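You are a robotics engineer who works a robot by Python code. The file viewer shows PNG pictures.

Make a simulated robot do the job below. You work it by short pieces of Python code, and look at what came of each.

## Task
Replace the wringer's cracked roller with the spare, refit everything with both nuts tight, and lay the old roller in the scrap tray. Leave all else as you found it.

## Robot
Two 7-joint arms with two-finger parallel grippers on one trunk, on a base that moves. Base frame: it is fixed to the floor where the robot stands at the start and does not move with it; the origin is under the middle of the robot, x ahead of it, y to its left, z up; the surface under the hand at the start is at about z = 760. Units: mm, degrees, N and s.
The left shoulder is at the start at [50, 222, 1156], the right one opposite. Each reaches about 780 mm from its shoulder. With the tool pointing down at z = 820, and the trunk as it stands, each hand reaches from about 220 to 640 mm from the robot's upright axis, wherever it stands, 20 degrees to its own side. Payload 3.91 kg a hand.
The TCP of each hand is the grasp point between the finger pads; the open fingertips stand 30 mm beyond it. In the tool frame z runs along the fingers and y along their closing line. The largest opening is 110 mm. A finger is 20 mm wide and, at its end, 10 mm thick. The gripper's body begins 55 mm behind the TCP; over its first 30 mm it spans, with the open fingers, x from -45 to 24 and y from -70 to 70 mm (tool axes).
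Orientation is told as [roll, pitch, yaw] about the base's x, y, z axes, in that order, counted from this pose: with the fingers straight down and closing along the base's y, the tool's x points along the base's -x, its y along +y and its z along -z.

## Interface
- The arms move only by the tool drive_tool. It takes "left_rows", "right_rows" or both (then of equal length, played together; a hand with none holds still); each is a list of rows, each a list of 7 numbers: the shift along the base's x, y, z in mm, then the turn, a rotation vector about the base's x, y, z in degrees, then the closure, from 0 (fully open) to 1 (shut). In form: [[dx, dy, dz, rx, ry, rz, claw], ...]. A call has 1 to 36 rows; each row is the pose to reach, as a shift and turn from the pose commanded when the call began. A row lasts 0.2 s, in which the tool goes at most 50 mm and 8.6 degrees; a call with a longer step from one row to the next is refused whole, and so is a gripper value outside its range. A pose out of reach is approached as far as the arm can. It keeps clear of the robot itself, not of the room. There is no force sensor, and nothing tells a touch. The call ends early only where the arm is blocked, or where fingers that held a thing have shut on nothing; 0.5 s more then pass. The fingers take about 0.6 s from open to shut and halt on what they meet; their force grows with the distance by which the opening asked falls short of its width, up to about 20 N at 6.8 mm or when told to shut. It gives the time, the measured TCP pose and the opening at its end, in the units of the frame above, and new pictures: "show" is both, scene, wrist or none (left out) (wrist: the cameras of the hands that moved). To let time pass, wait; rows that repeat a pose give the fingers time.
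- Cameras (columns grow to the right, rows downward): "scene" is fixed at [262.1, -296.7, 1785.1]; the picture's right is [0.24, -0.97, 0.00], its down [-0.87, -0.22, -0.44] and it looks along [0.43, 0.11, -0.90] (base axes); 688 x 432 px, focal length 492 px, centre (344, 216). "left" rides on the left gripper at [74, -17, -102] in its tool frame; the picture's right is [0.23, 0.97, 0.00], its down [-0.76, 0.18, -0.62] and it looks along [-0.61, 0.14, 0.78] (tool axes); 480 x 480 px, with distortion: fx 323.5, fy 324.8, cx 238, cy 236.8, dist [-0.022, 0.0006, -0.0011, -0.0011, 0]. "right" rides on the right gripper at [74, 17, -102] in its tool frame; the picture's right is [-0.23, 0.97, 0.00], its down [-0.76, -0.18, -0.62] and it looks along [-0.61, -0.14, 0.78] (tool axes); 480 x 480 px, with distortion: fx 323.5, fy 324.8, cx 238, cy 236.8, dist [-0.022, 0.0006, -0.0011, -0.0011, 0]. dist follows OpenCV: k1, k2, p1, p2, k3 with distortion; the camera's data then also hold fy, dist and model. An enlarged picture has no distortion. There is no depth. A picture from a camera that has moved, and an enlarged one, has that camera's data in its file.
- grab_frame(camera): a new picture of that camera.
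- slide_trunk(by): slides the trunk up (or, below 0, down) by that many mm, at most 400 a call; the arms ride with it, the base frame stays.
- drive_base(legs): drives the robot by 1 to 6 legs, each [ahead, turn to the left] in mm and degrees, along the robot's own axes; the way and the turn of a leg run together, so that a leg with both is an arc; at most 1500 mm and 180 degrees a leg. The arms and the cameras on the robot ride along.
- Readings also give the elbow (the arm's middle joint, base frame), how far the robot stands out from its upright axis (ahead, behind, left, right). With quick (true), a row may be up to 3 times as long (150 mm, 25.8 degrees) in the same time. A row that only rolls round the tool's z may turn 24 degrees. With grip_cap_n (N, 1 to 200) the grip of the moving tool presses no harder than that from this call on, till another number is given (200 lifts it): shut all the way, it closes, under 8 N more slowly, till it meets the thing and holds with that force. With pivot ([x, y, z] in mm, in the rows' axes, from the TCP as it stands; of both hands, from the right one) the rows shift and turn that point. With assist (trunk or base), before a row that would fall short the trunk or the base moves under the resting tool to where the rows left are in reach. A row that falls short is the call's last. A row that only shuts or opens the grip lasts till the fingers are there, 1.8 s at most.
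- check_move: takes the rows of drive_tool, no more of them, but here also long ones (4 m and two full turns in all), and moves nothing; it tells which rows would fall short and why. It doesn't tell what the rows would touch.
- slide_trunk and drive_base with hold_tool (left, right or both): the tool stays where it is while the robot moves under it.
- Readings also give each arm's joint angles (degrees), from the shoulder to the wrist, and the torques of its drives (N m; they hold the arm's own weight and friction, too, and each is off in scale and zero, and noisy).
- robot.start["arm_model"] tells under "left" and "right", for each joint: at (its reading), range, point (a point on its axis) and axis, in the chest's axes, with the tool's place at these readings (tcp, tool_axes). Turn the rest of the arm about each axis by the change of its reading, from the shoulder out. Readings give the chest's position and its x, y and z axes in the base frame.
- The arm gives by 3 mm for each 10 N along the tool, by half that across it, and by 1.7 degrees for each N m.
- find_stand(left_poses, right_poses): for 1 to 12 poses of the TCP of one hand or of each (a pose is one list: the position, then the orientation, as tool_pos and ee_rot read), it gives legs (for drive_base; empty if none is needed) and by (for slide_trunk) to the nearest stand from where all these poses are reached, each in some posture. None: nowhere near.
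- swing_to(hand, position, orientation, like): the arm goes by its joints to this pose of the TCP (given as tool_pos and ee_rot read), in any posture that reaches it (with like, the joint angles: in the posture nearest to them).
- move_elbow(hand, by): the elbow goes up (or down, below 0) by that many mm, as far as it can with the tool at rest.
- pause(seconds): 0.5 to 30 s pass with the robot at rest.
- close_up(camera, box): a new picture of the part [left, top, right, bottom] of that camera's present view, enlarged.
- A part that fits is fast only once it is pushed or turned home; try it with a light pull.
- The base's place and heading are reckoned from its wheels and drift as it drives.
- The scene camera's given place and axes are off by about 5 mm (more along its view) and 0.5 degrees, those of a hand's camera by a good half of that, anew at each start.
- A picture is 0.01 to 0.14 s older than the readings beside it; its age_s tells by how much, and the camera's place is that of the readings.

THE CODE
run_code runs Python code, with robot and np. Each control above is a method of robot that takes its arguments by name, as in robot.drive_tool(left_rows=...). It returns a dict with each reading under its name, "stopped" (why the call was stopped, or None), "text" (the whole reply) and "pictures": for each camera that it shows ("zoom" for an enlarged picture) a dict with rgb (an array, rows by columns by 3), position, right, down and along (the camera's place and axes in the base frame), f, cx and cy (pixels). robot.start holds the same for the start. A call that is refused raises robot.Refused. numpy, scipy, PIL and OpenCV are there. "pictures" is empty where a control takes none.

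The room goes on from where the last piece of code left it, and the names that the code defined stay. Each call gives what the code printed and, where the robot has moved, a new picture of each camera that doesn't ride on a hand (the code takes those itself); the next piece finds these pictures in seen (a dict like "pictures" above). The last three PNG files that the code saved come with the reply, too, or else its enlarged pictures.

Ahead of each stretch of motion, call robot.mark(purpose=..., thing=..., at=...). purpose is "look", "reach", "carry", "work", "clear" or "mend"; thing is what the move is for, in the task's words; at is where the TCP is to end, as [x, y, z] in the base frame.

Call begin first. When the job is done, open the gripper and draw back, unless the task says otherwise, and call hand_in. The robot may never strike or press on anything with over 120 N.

Request:
begin()

```text
The code runs in /workdir/runs/start0.
t: 0.0
left_tool_pos: [472.4, 124.1, 1124.9]
left_ee_rot: [-0.1, 0.0, 0.1]
left_width: 109.9
left_joint angles: [141.3, 15.6, -139.0, 84.1, 143.9, -75.2, 38.5]
left_joint torques: [12.02, 0.68, 4.03, -3.88, 0.04, 0.04, -0.03]
left_elbow: [244.3, 291.4, 1373.0]
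right_tool_pos: [347.1, -205.1, 1051.8]
right_ee_rot: [0.0, 0.0, 0.0]
right_width: 110.0
right_joint angles: [75.5, 51.3, -54.2, 124.0, -83.8, 115.2, -108.7]
right_joint torques: [10.02, 1.35, 2.89, 1.26, 0.01, -0.09, -0.09]
right_elbow: [240.4, -446.4, 1119.4]
trunk travel left (down, up): [-398.0, 84.0]
robot x, y, heading: [2.8, 0.5, 0.2]
stands out: [520.0, 293.0, 361.0, 514.0]
chest position: [0.1, 0.1, 1155.9]
chest axes: [[1.0, 0.0, 0.0], [0.0, 1.0, 0.0], [0.0, 0.0, 1.0]]
at 0 s; pictures: scene
```

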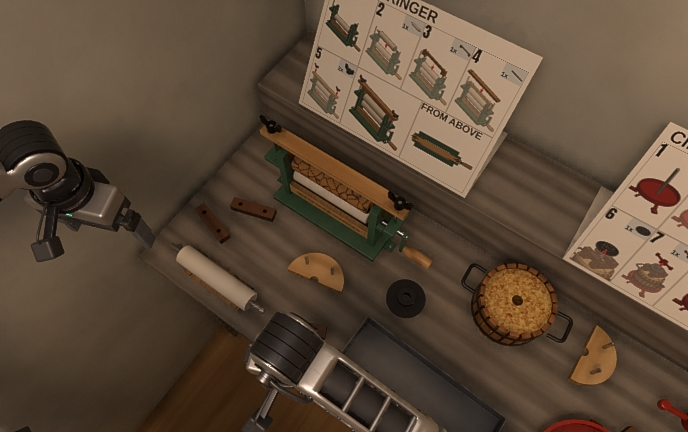

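```python
from PIL import Image
import json
print({k:(v if k not in('pictures','text') else '...') for k,v in robot.start.items()})
def save(p,name,scale=1):
    im=Image.fromarray(np.asarray(p['rgb']).astype(np.uint8))
    if scale!=1: im=im.resize((int(im.width*scale),int(im.height*scale)),Image.LANCZOS)
    im.save(name)
r=robot.close_up(camera='scene',box=[290,0,550,200]); p=r['pictures']['zoom']; print(p['rgb'].shape,{k:v for k,v in p.items() if k!='rgb'}); save(p,'a.png')
r=robot.close_up(camera='scene',box=[245,105,445,275]); save(r['pictures']['zoom'],'b.png')
r=robot.close_up(camera='scene',box=[150,180,350,340]); save(r['pictures']['zoom'],'c.png')
```

```text
{'stopped': None, 'text': '...', 't': 0.0, 'left_tool_pos': [472.4, 124.1, 1124.9], 'left_ee_rot': [-0.1, 0.0, 0.1], 'left_width': 109.9, 'left_joint angles': [141.3, 15.6, -139.0, 84.1, 143.9, -75.2, 38.5], 'left_joint torques': [12.02, 0.68, 4.03, -3.88, 0.04, 0.04, -0.03], 'left_elbow': [244.3, 291.4, 1373.0], 'right_tool_pos': [347.1, -205.1, 1051.8], 'right_ee_rot': [0.0, 0.0, 0.0], 'right_width': 110.0, 'right_joint angles': [75.5, 51.3, -54.2, 124.0, -83.8, 115.2, -108.7], 'right_joint torques': [10.02, 1.35, 2.89, 1.26, 0.01, -0.09, -0.09], 'right_elbow': [240.4, -446.4, 1119.4], 'trunk travel left (down, up)': [-398.0, 84.0], 'robot x, y, heading': [2.8, 0.5, 0.2], 'stands out': [520.0, 293.0, 361.0, 514.0], 'chest position': [0.1, 0.1, 1155.9], 'chest axes': [[1.0, 0.0, 0.0], [0.0, 1.0, 0.0], [0.0, 0.0, 1.0]], 'pictures': '...', 'arm_model': {'left': {'at': [141.26, 15.64, -138.96, 84.13, 143.89, -75.18, 38.5], 'range': [[-66.0, 170.0], [-23.0, 147.0], [-147.0, 147.0], [2.0, 144.0], [-164.0, 164.0], [-115.0, 115.0], [-172.0, 172.0]], 'point': [[50.0, 157.8, 0.0], [50.0, 222.2, 0.0], [103.8, 246.3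, 67.1], [243.3, 289.8, 216.8], [323.7, 241.1, 208.9], [471.9, 123.3, 158.9], [471.9, 123.3, 103.9]], 'axis': [[0.0, -1.0, 0.0], [-0.7799, 0.0, 0.6258], [-0.6027, -0.2696, -0.7511], [0.3849, 0.7263, -0.5696], [-0.757, 0.6014, 0.2554], [-0.6221, -0.7829, -0.0003], [-0.0005, 0.0, 1.0]], 'slides': [False, False, False, False, False, False, False], 'tcp': [472.0, 123.3, -31.1], 'tool_axes': [[-1.0, -0.0004, -0.0005], [-0.0004, 1.0, 0.0], [0.0005, 0.0, -1.0]]}, 'right': {'at': [75.46, 51.29, -54.21, 124.02, -83.8, 115.16, -108.75], 'range': [[-66.0, 170.0], [-23.0, 147.0], [-147.0, 147.0], [2.0, 144.0], [-164.0, 164.0], [-115.0, 115.0], [-172.0, 172.0]], 'point': [[50.0, -157.8, 0.0], [50.0, -222.2, 0.0], [104.0, -291.9, -14.0], [245.3, -444.3, -38.6], [290.7, -372.6, 2.6], [347.6, -204.8, 85.8], [347.6, -204.8, 30.8]], 'axis': [[0.0, -1.0, 0.0], [-0.2511, 0.0, -0.968], [0.6053, -0.7804, -0.157], [-0.2381, -0.3657, 0.8998], [0.2909, 0.857, 0.4253], [-0.947, 0.3213, 0.0001], [-0.0001, 0.0001, -1.0]], 'slides': [False, False, False, False, False, False, False], 'tcp': [347.6, -204.7, -104.2], 'tool_axes': [[-1.0, -0.0001, 0.0001], [-0.0001, 1.0, 0.0001], [-0.0001, 0.0001, -1.0]]}}}
(432, 688, 3) {'position': array([ 262.1, -296.7, 1785.1]), 'right': array([ 0.2418, -0.9703,  0.    ]), 'down': array([-0.8721, -0.2173, -0.4383]), 'along': array([ 0.4253,  0.106 , -0.8988]), 'f': 1063.9, 'cx': 179.8, 'cy': 466.6, 'age_s': 0.065}
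at 0 s; pictures: a.png, b.png, c.png
```

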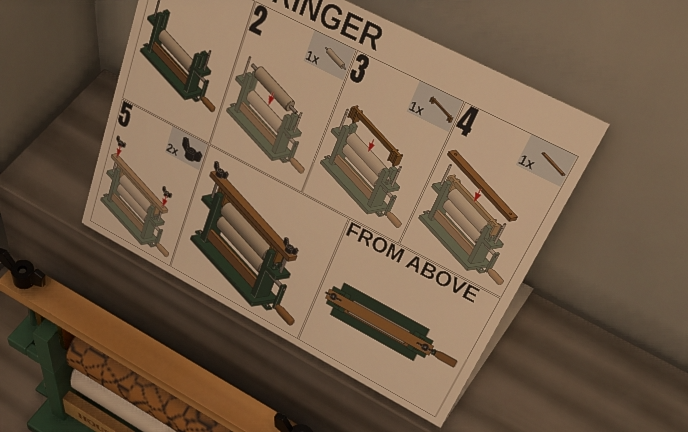

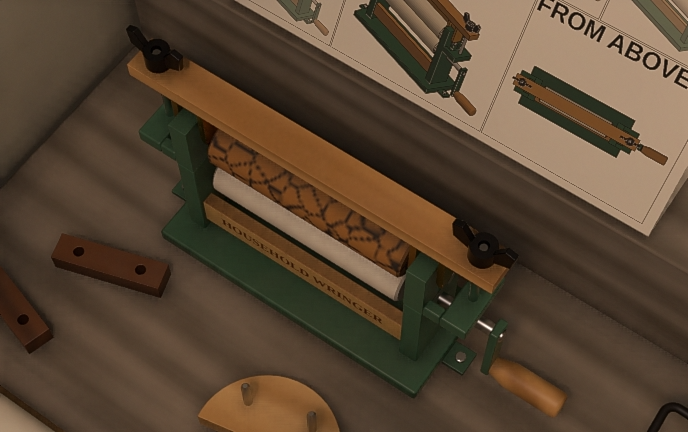

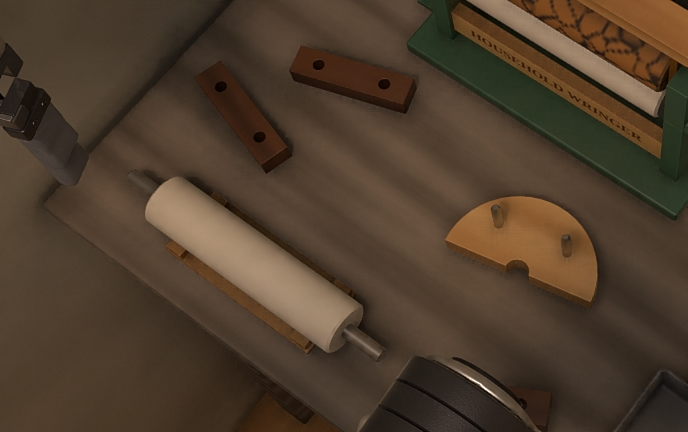

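```python
def cu(cam,box,name,scale=1):
    r=robot.close_up(camera=cam,box=box); p=r['pictures']['zoom']; save(p,name,scale); return p
cu('scene',[310,0,425,85],'a.png',2)
cu('scene',[400,30,530,135],'b.png',2)
cu('scene',[295,50,425,155],'c.png',2)
```

```text
at 0 s; pictures: a.png, b.png, c.png
```

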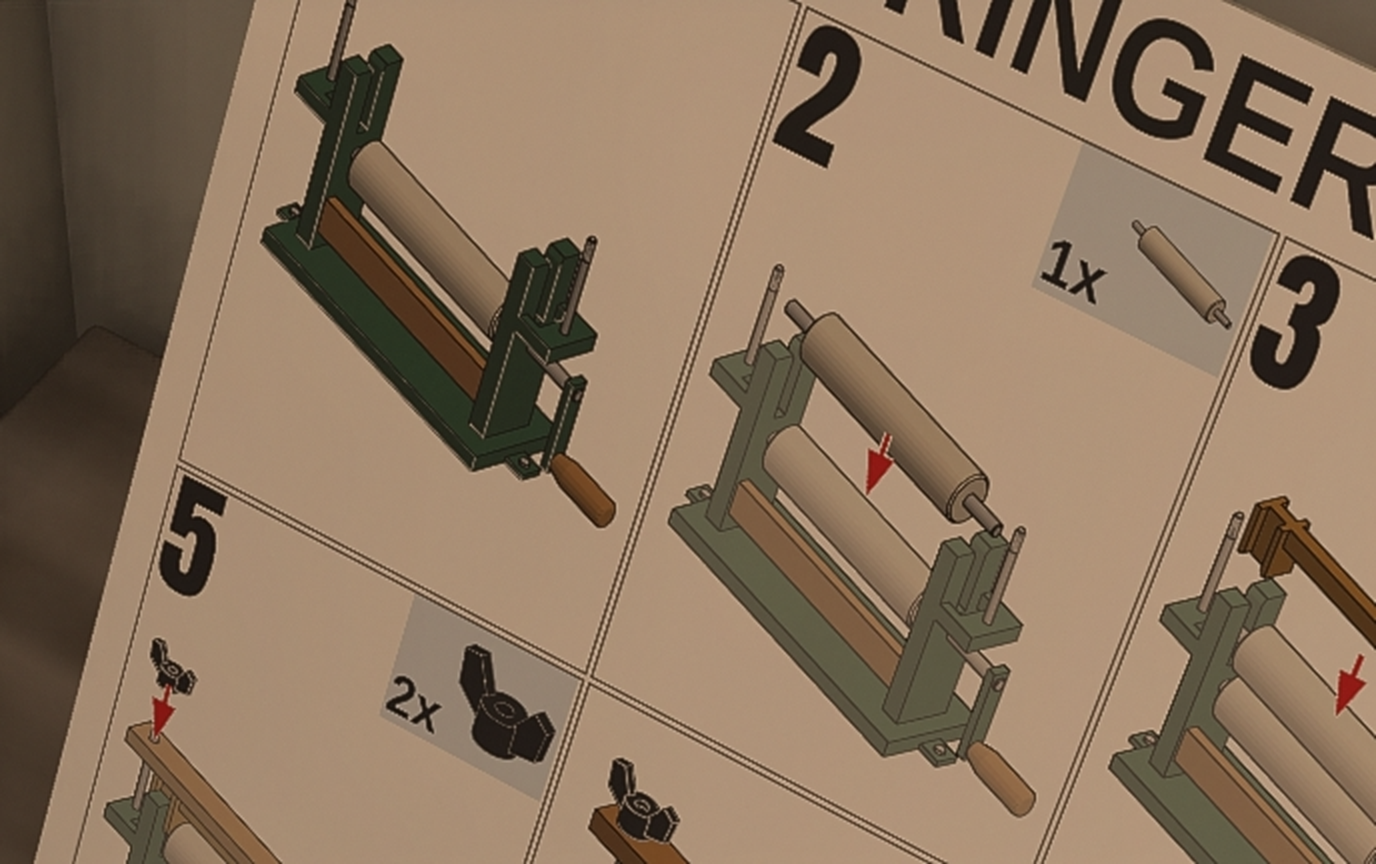

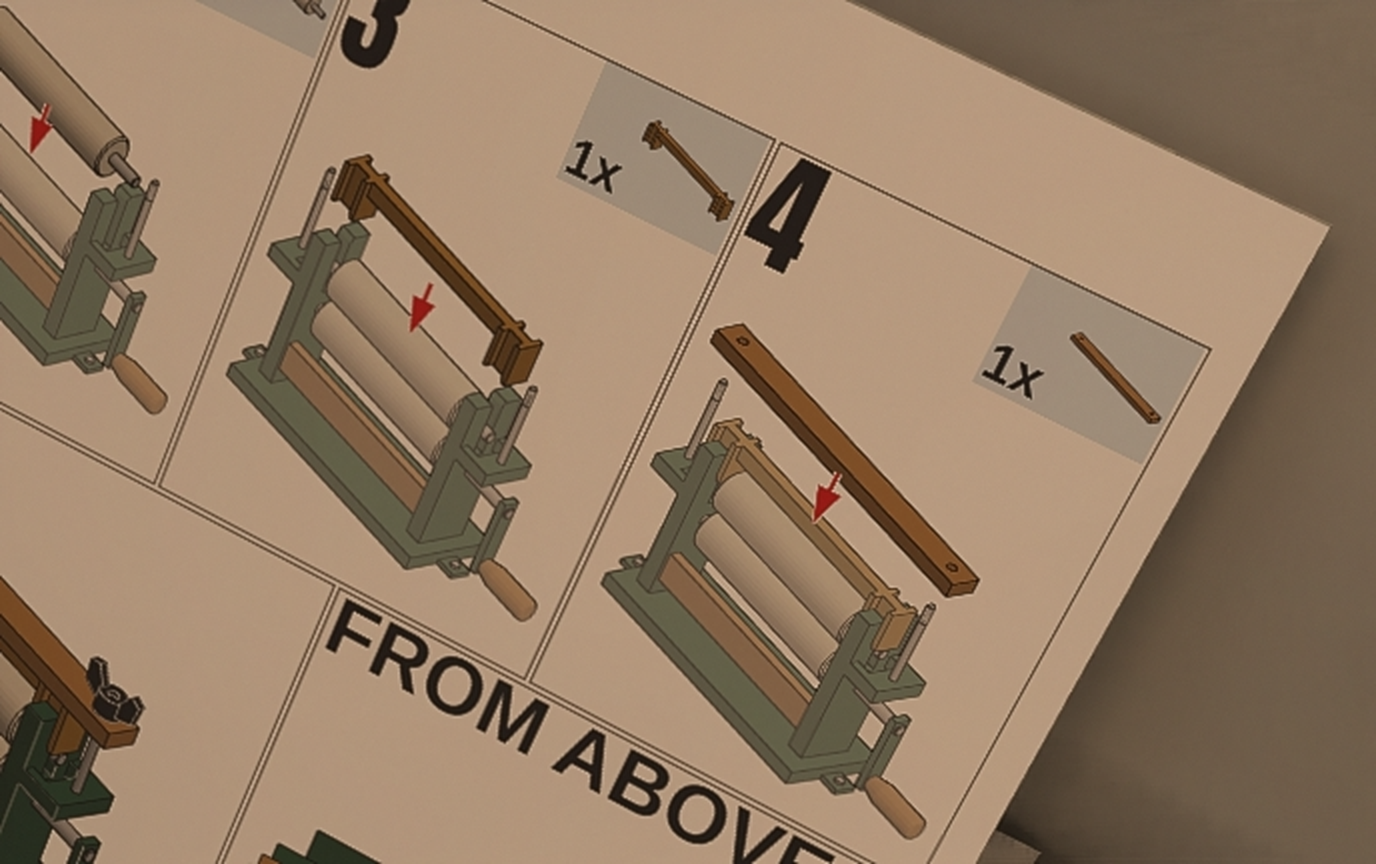

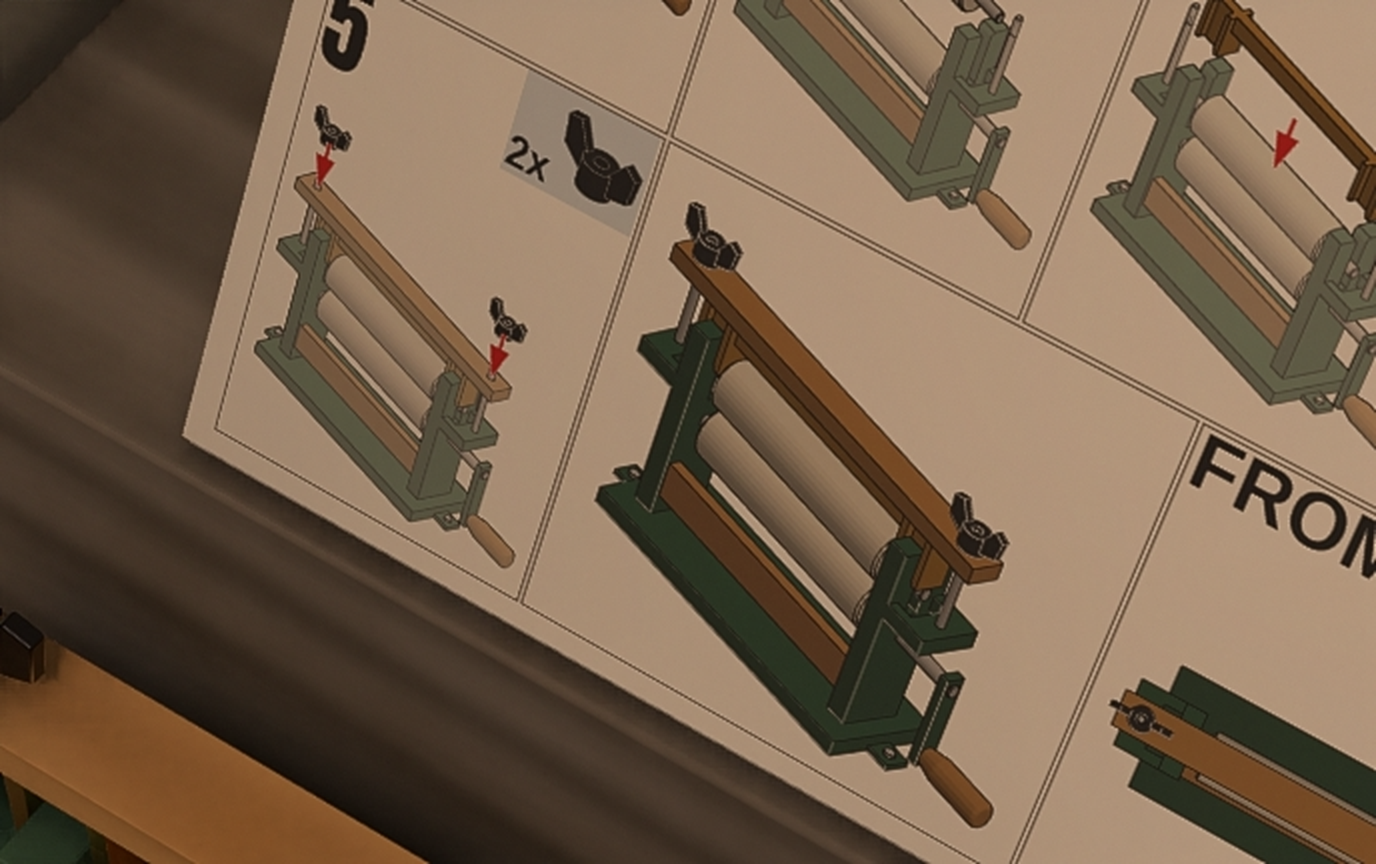

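```python
def gf(cam,name,scale=2):
    r=robot.grab_frame(camera=cam); p=r['pictures'][cam]; save(p,name,scale); return p
pl=gf('left','a.png'); pr=gf('right','b.png'); ps=gf('scene','c.png')
print({k:v for k,v in pl.items() if k!='rgb'})
```

```text
{'position': array([ 398.1,  107.2, 1227. ]), 'right': array([-2.281e-01,  9.737e-01, -3.000e-04]), 'down': array([0.7611, 0.1785, 0.6236]), 'along': array([ 0.6072,  0.1421, -0.7817]), 'f': 323.5, 'cx': 238.0, 'cy': 236.8, 'fy': 324.8, 'dist': array([-0.022 ,  0.0006, -0.0011, -0.0011,  0.    ]), 'model': 'radial', 'age_s': 0.023}
at 0 s; pictures: a.png, b.png, c.png
```

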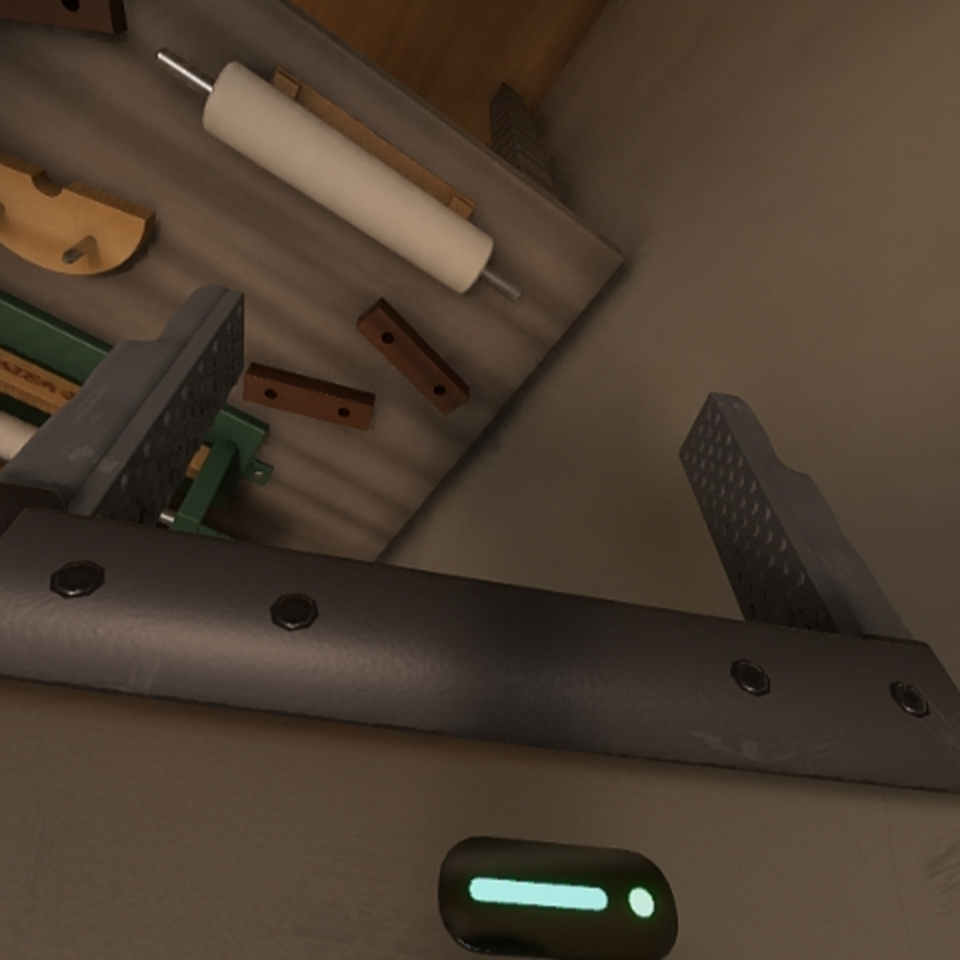

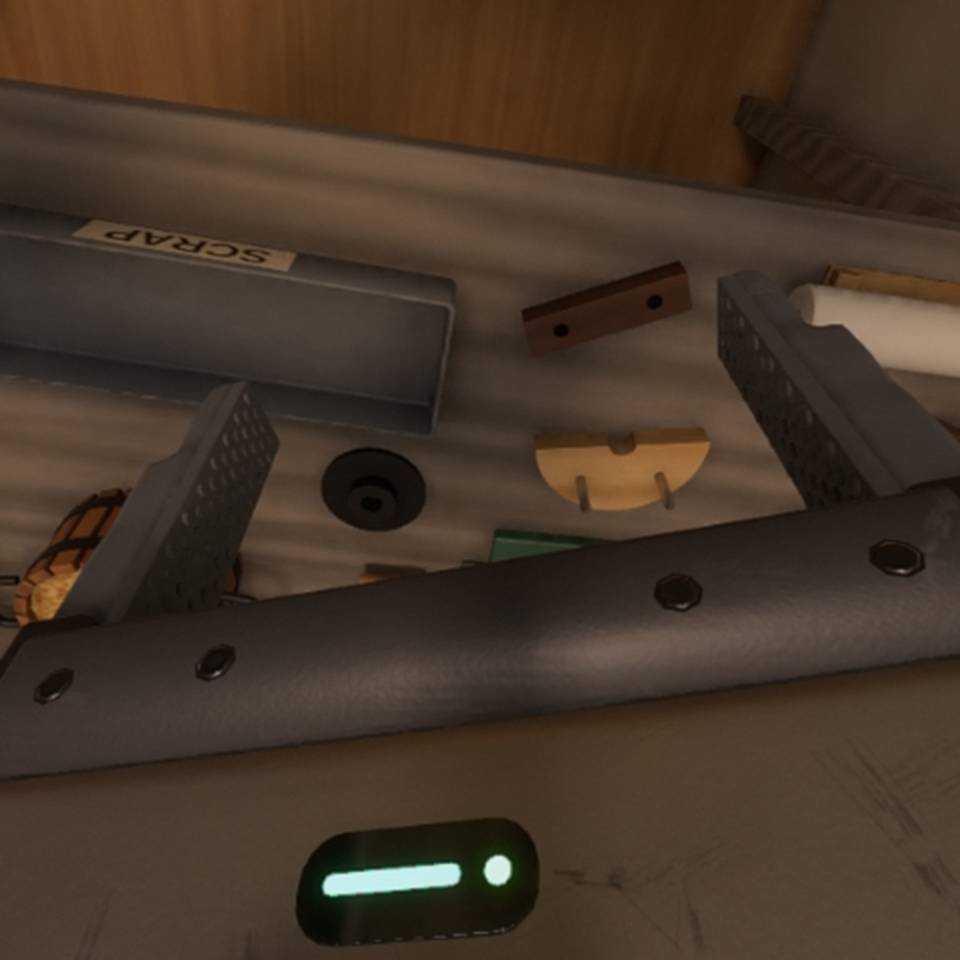

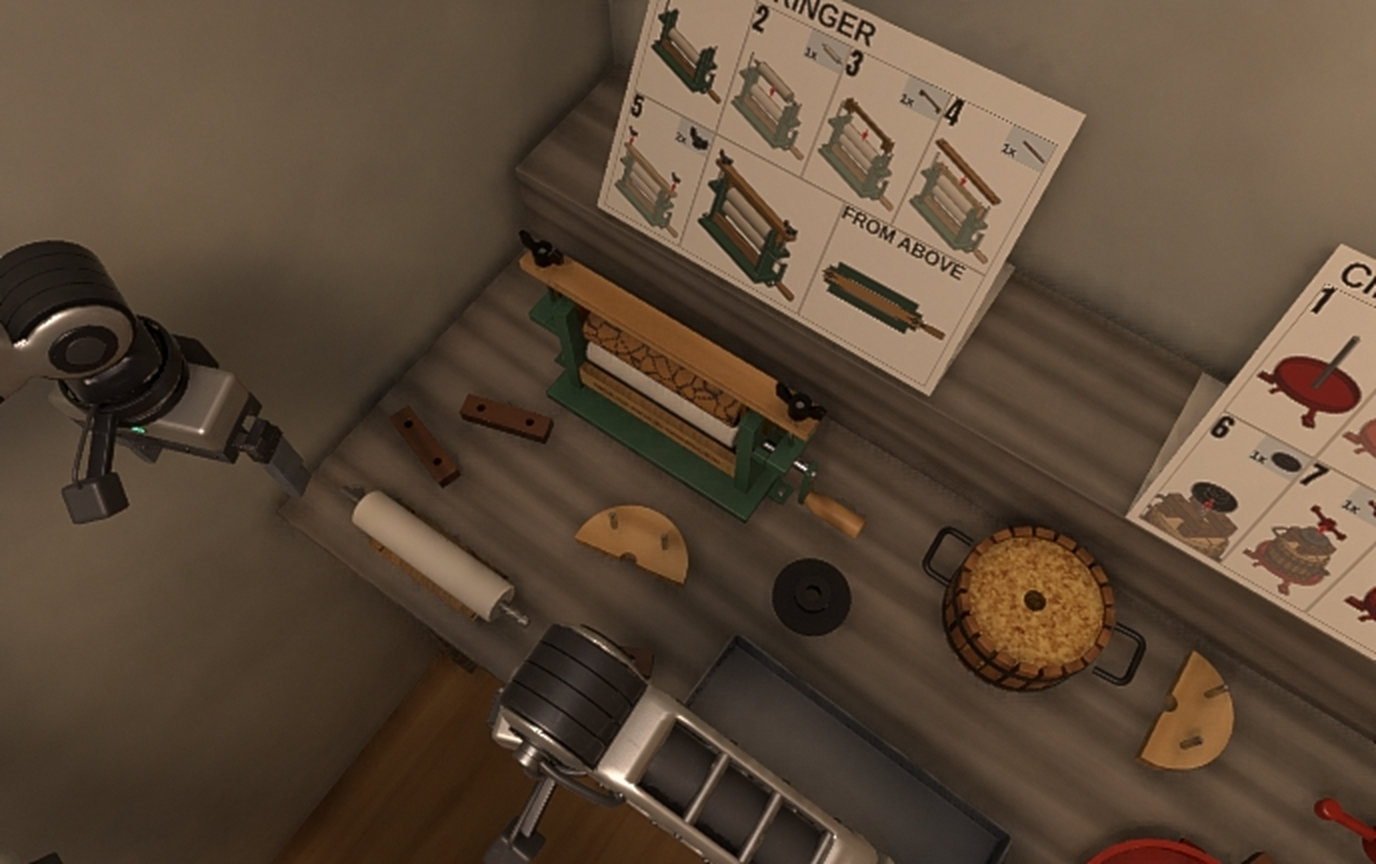

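```python
import cv2
from scipy.spatial.transform import Rotation as Rot
from PIL import ImageDraw
def ray(p,u,v):
    f=p['f']; fy=p.get('fy',f)
    x=(u-p['cx'])/f; y=(v-p['cy'])/fy
    if p.get('dist') is not None:
        K=np.array([[f,0,p['cx']],[0,fy,p['cy']],[0,0,1]])
        x,y=cv2.undistortPoints(np.array([[[u,v]]],float),K,np.array(p['dist'],float))[0,0]
    d=np.array(p['right'])*x+np.array(p['down'])*y+np.array(p['along'])
    return np.array(p['position'],float),d/np.linalg.norm(d)
def atz(p,u,v,z):
    o,d=ray(p,u,v); return o+d*(z-o[2])/d[2]
def proj(p,P):
    P=np.atleast_2d(np.array(P,float))-np.array(p['position'])
    x=P@np.array(p['right']);y=P@np.array(p['down']);z=P@np.array(p['along'])
    x=x/z;y=y/z
    if p.get('dist') is not None:
        k1,k2,p1,p2,k3=p['dist']; r2=x*x+y*y; s=1+k1*r2+k2*r2*r2+k3*r2**3
        x,y=x*s+2*p1*x*y+p2*(r2+2*x*x), y*s+p1*(r2+2*y*y)+2*p2*x*y
    return np.stack([x*p['f']+p['cx'],y*p.get('fy',p['f'])+p['cy']],-1)
def tri(*obs):
    A=np.zeros((3,3));b=np.zeros(3);R=[]
    for p,u,v in obs:
        o,d=ray(p,u,v);M=np.eye(3)-np.outer(d,d);A+=M;b+=M@o;R.append((o,M))
    X=np.linalg.solve(A,b)
    return X.round(1),[round(float(np.linalg.norm(M@(X-o))),1) for o,M in R]
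def ortho(p,z,xr,yr,s,name,grid=50):
    xs=np.arange(xr[1],xr[0],-1/s); ys=np.arange(yr[1],yr[0],-1/s)
    X,Y=np.meshgrid(xs,ys,indexing='ij')
    uv=proj(p,np.stack([X.ravel(),Y.ravel(),np.full(X.size,z)],1)).reshape(*X.shape,2).astype(np.float32)
    im=cv2.remap(np.asarray(p['rgb']).astype(np.uint8),uv[...,0],uv[...,1],cv2.INTER_CUBIC)
    im=Image.fromarray(np.clip(im*1.5,0,255).astype(np.uint8));d=ImageDraw.Draw(im)
    for x in range(int(np.ceil(xr[0]/grid))*grid,xr[1],grid):
        d.line([(0,(xr[1]-x)*s),(im.width,(xr[1]-x)*s)],fill=(90,130,160));d.text((2,(xr[1]-x)*s),str(x),fill='yellow')
    for y in range(int(np.ceil(yr[0]/grid))*grid,yr[1],grid):
        d.line([((yr[1]-y)*s,0),((yr[1]-y)*s,im.height)],fill=(90,130,160));d.text(((yr[1]-y)*s+2,2),str(y),fill='yellow')
    im.save(name)
ortho(ps,760,(100,1000),(-900,300),1.1,'a.png')
ps0,pl0,pr0=ps,pl,pr
# check: table corner, block holes
print(tri((ps,280/2,511/2),(pl,624/2,260/2)))
print(tri((ps,408/2,424/2),(pl,440/2,390/2)))
print(tri((ps,437/2,461/2),(pl,387/2,338/2)))
print(tri((ps,481/2,408/2),(pl,344/2,412/2)))
print(tri((ps,530/2,422/2),(pl,271/2,394/2)))
print(tri((ps,814/2,592/2),(pr,371/2,504/2)))
print(tri((ps,525/2,622/2),(pl,161/2,53/2)))
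print(tri((ps,344/2,490/2),(pl,519/2,295/2)))
```

```text
(array([556. , 267.2, 711.8]), [0.6, 0.6])
(array([678.1, 141.8, 763.1]), [0.9, 0.9])
(array([641.4,  92.2, 763.4]), [0.5, 0.5])
(array([718.1,  66.4, 763.3]), [0.7, 0.7])
(array([714.4,   5.1, 763.1]), [0.5, 0.5])
(array([ 598.8, -352.6,  749.6]), [1.4, 1.4])
(array([483.8, -65.7, 774.1]), [1.4, 1.4])
(array([585.6, 184.7, 756.1]), [1.4, 1.4])
at 0 s; pictures: a.png
```

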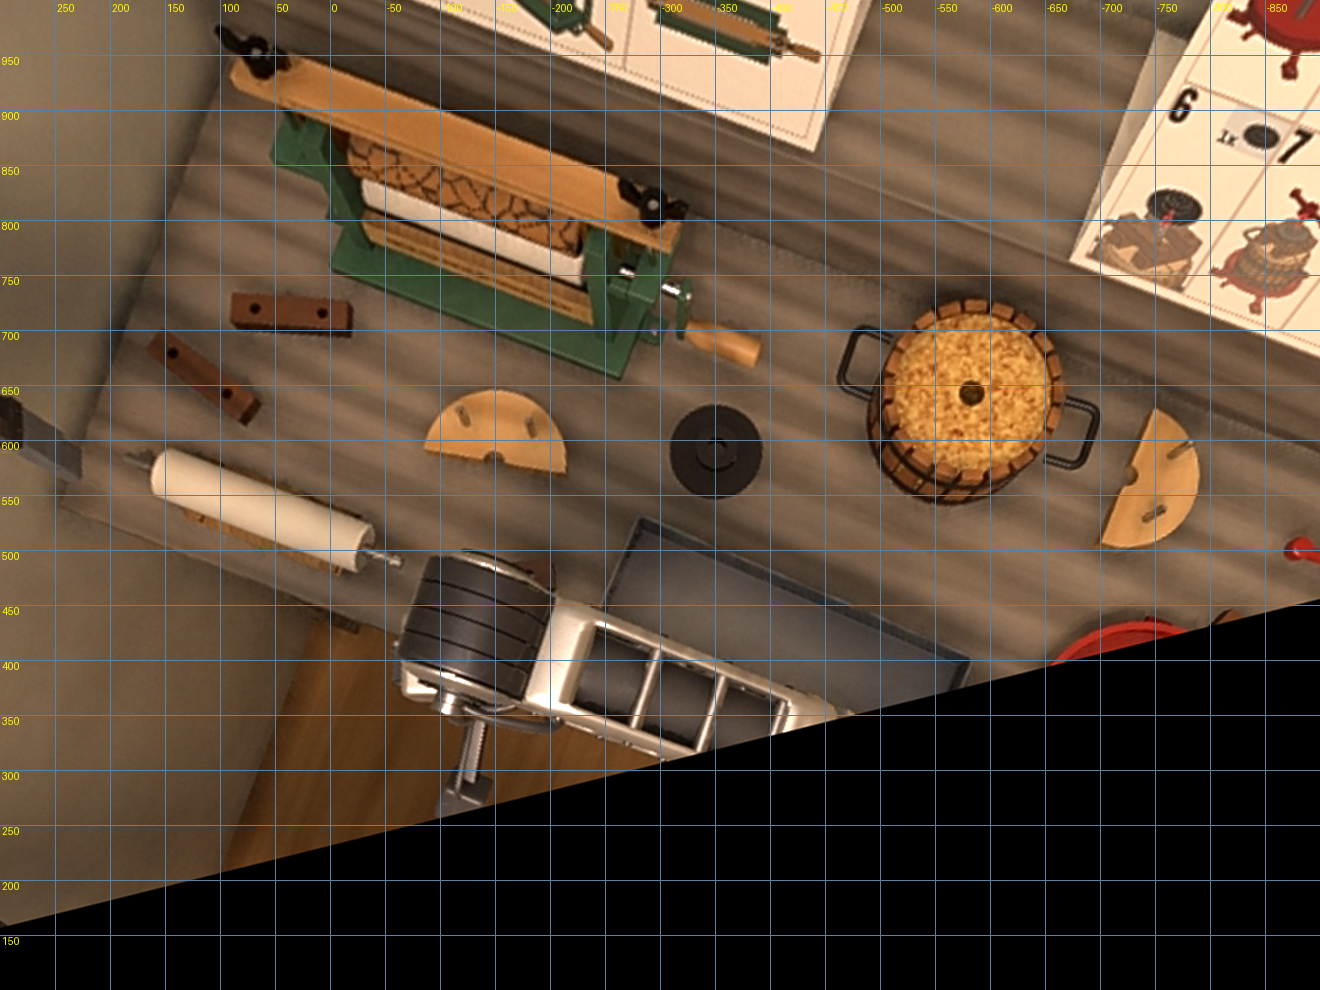

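```python
def save(p,name,scale=1,gain=1.5):
    a=np.asarray(p['rgb']).astype(float)/255
    a=np.clip(a*gain,0,1)**0.8*255
    im=Image.fromarray(a.astype(np.uint8))
    if scale!=1: im=im.resize((int(im.width*scale),int(im.height*scale)),Image.BICUBIC)
    im.save(name)
zl=cu('left',[0,0,200,200],'a.png',2)
zr=cu('right',[250,90,450,290],'b.png',2)
zs=cu('scene',[210,230,370,345],'c.png',2)
print(zl['rgb'].shape,zs['rgb'].shape)
```

```text
(480, 480, 3) (432, 688, 3)
at 0 s; pictures: a.png, b.png, c.png
```

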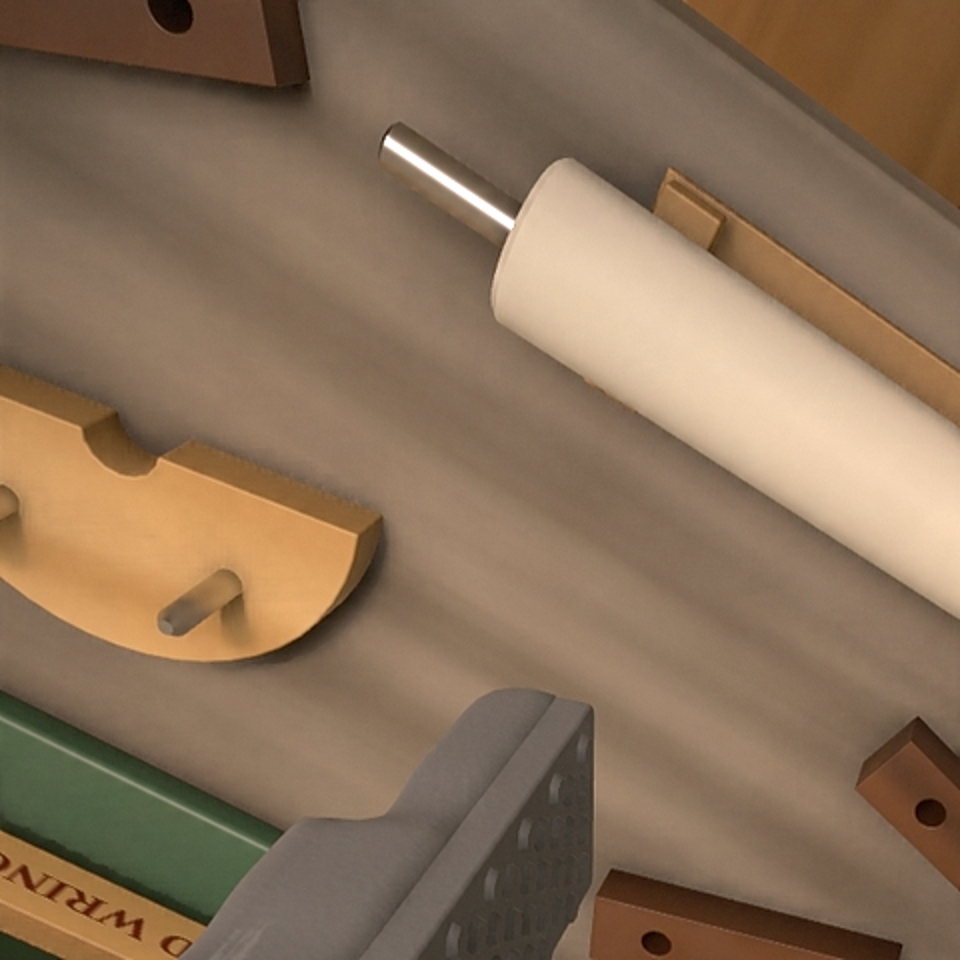

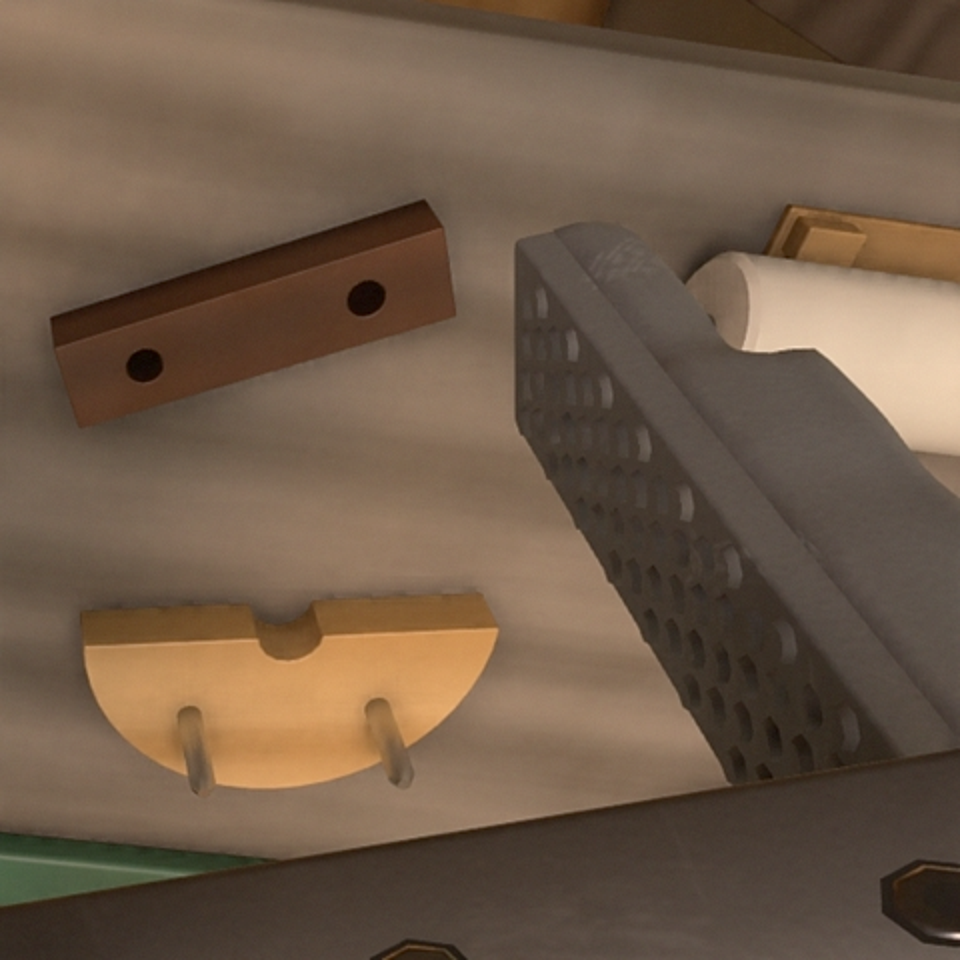

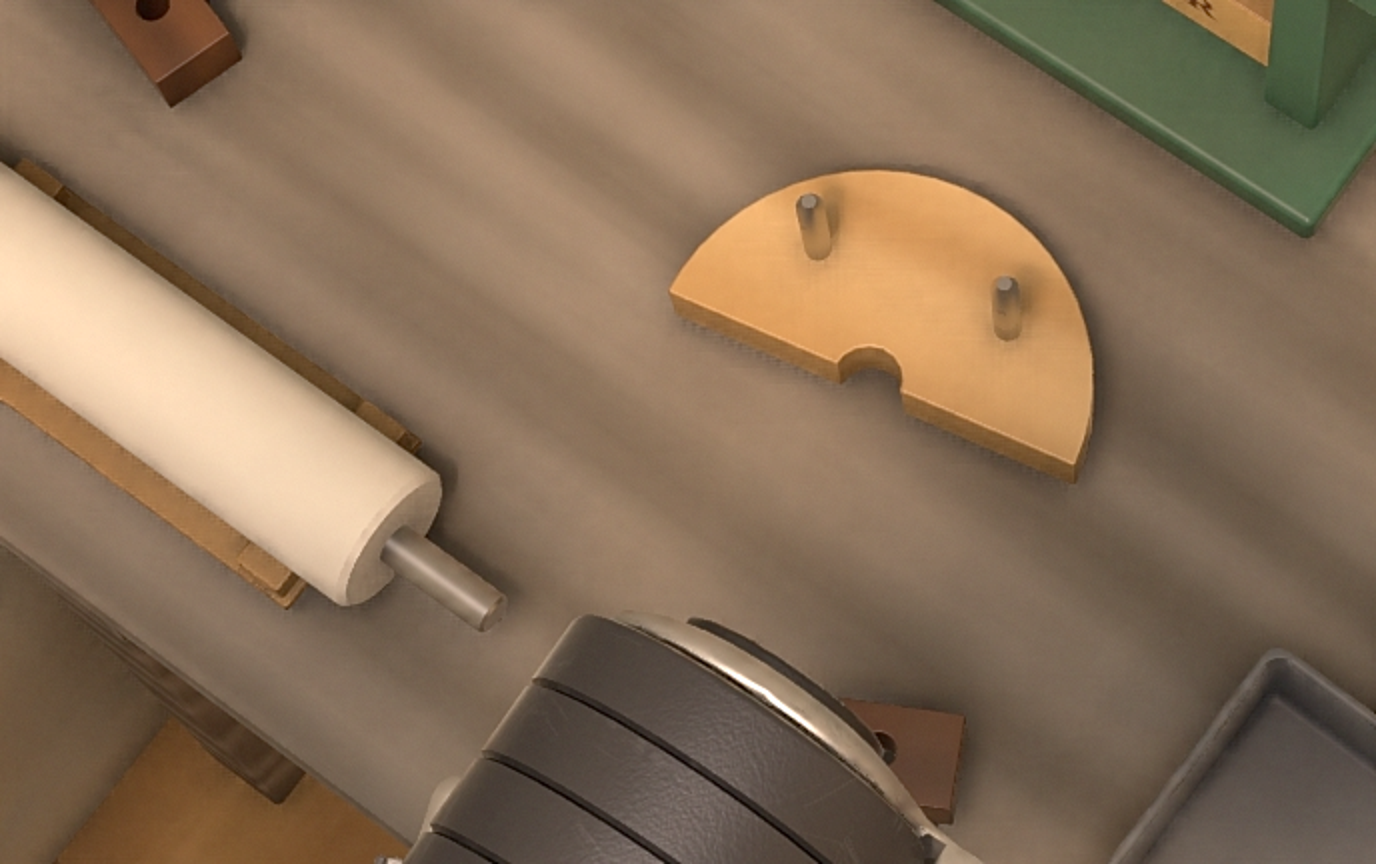

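```python
def h(u,v,s=2): return ((u+0.5)/s-0.5,(v+0.5)/s-0.5)
F={'disc_bot':[(382,516),(483,594),(677,313)],'disc_top':[(359,535),(498,629),(670,291)],'pin':[(166,627),(403,781),(809,201)],
'cradle':[(668,168),(789,205),(287,606)],'blockbot':[(311,78),None,None],'hole':[(170,10),(366,297),None],'blocktop':[(277,86),(456,315),None]}
for k,v in F.items():
    obs=[(p,*h(*q)) for p,q in zip((zl,zr,zs),v) if q]
    if len(obs)>1: print(k,tri(*obs[:2]),tri(*obs) if len(obs)>2 else '')
# edges
print('edge L',[atz(pl0,*h(*q),757).round() for q in [(285,0),(500,170),(622,262),(480,435),(380,558)]])
print('edge R',[atz(pr0,*h(*q),757).round() for q in [(0,84),(400,143),(750,195)]])
print('floor wall R',[atz(pr0,*h(*q),0).round() for q in [(825,5),(788,100),(753,185),(740,97),(735,125)]])
print('floor wall L',[atz(pl0,*h(*q),0).round() for q in [(607,3),(538,108),(507,83),(490,97)]])
print('floor wall S',[atz(ps0,*h(*q),0).round() for q in [(440,655),(280,855)]], atz(zs,*h(280,803),0).round(), atz(zs,*h(305,773),0).round())
```

```text
disc_bot (array([585.3, -82.1, 751.9]), [2.6, 2.6]) (array([588.7, -84.3, 746.9]), [1.5, 5.0, 3.6])
disc_top (array([585.8, -82.2, 769.6]), [2.2, 2.2]) (array([589. , -84.3, 765.1]), [1.2, 4.5, 3.4])
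pin (array([ 608.5, -120.9,  806.6]), [2.7, 2.7]) (array([ 612.2, -123.1,  802.6]), [1.9, 4.6, 2.9])
cradle (array([474.2,  -1.4, 753. ]), [2.8, 2.8]) (array([476.1,  -2.8, 749.8]), [1.3, 4.8, 3.7])
hole (array([ 466.1, -116.1,  770.2]), [2.5, 2.5]) 
blocktop (array([476.5, -92.8, 770.2]), [2.2, 2.2]) 
edge L [array([441.,   1., 757.]), array([504., 148., 757.]), array([544., 252., 757.]), array([719., 186., 757.]), array([894., 121., 757.])]
edge R [array([ 265., -446.,  757.]), array([ 343., -246.,  757.]), array([416., -54., 757.])]
floor wall R [array([435., 302.,   0.]), array([551., 255.,   0.]), array([670., 204.,   0.]), array([530., 181.,   0.]), array([569., 173.,   0.])]
floor wall L [array([401., 316.,   0.]), array([565., 253.,   0.]), array([541., 192.,   0.]), array([567., 170.,   0.])]
floor wall S [array([561., 243.,   0.]), array([182., 385.,   0.])] [543. 176.   0.] [559. 169.   0.]
at 0 s; pictures: none, as the robot has not moved
```

```python
TH=-21.0
def Rz(d): return Rot.from_euler('z',d,degrees=True).as_matrix()
def W(a,l=None,z=None):
    v=np.array(a,float) if l is None else np.array([a,l,z],float)
    return v@Rz(TH).T
def T(P): return (np.array(P,float)@Rz(TH))
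def orthoT(p,z,xr,yr,s,name,grid=50,gain=1.5):
    xs=np.arange(xr[1],xr[0],-1/s); ys=np.arange(yr[1],yr[0],-1/s)
    X,Y=np.meshgrid(xs,ys,indexing='ij')
    uv=proj(p,W(np.stack([X.ravel(),Y.ravel(),np.full(X.size,z)],1))).reshape(*X.shape,2).astype(np.float32)
    im=cv2.remap(np.asarray(p['rgb']).astype(np.uint8),uv[...,0],uv[...,1],cv2.INTER_CUBIC)
    im=Image.fromarray((np.clip(im/255*gain,0,1)**0.8*255).astype(np.uint8));d=ImageDraw.Draw(im,'RGBA')
    for x in range(int(np.ceil(xr[0]/grid))*grid,int(xr[1]),grid):
        d.line([(0,(xr[1]-x)*s),(im.width,(xr[1]-x)*s)],fill=(90,200,255,110));d.text((2,(xr[1]-x)*s),str(x),fill='yellow')
    for y in range(int(np.ceil(yr[0]/grid))*grid,int(yr[1]),grid):
        d.line([((yr[1]-y)*s,0),((yr[1]-y)*s,im.height)],fill=(90,200,255,110));d.text(((yr[1]-y)*s+2,2),str(y),fill='yellow')
    im.save(name)
zz=cu('scene',[120,60,560,432],'c.png')
orthoT(zz,750,(380,1080),(-500,480),1.35,'a.png')
n1=cu('scene',[245,108,315,178],'b.png',2)
n2=cu('scene',[360,182,440,262],'c.png',2)
r=robot.check_move(left_rows=[[0,-100,0,0,0,0,0]]); print(r)
```

```text
{'stopped': None, 'text': 'every row is in reach', 'every row is in reach': '', 'pictures': {}}
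at 0 s; pictures: scene, a.png, b.png, c.png
```

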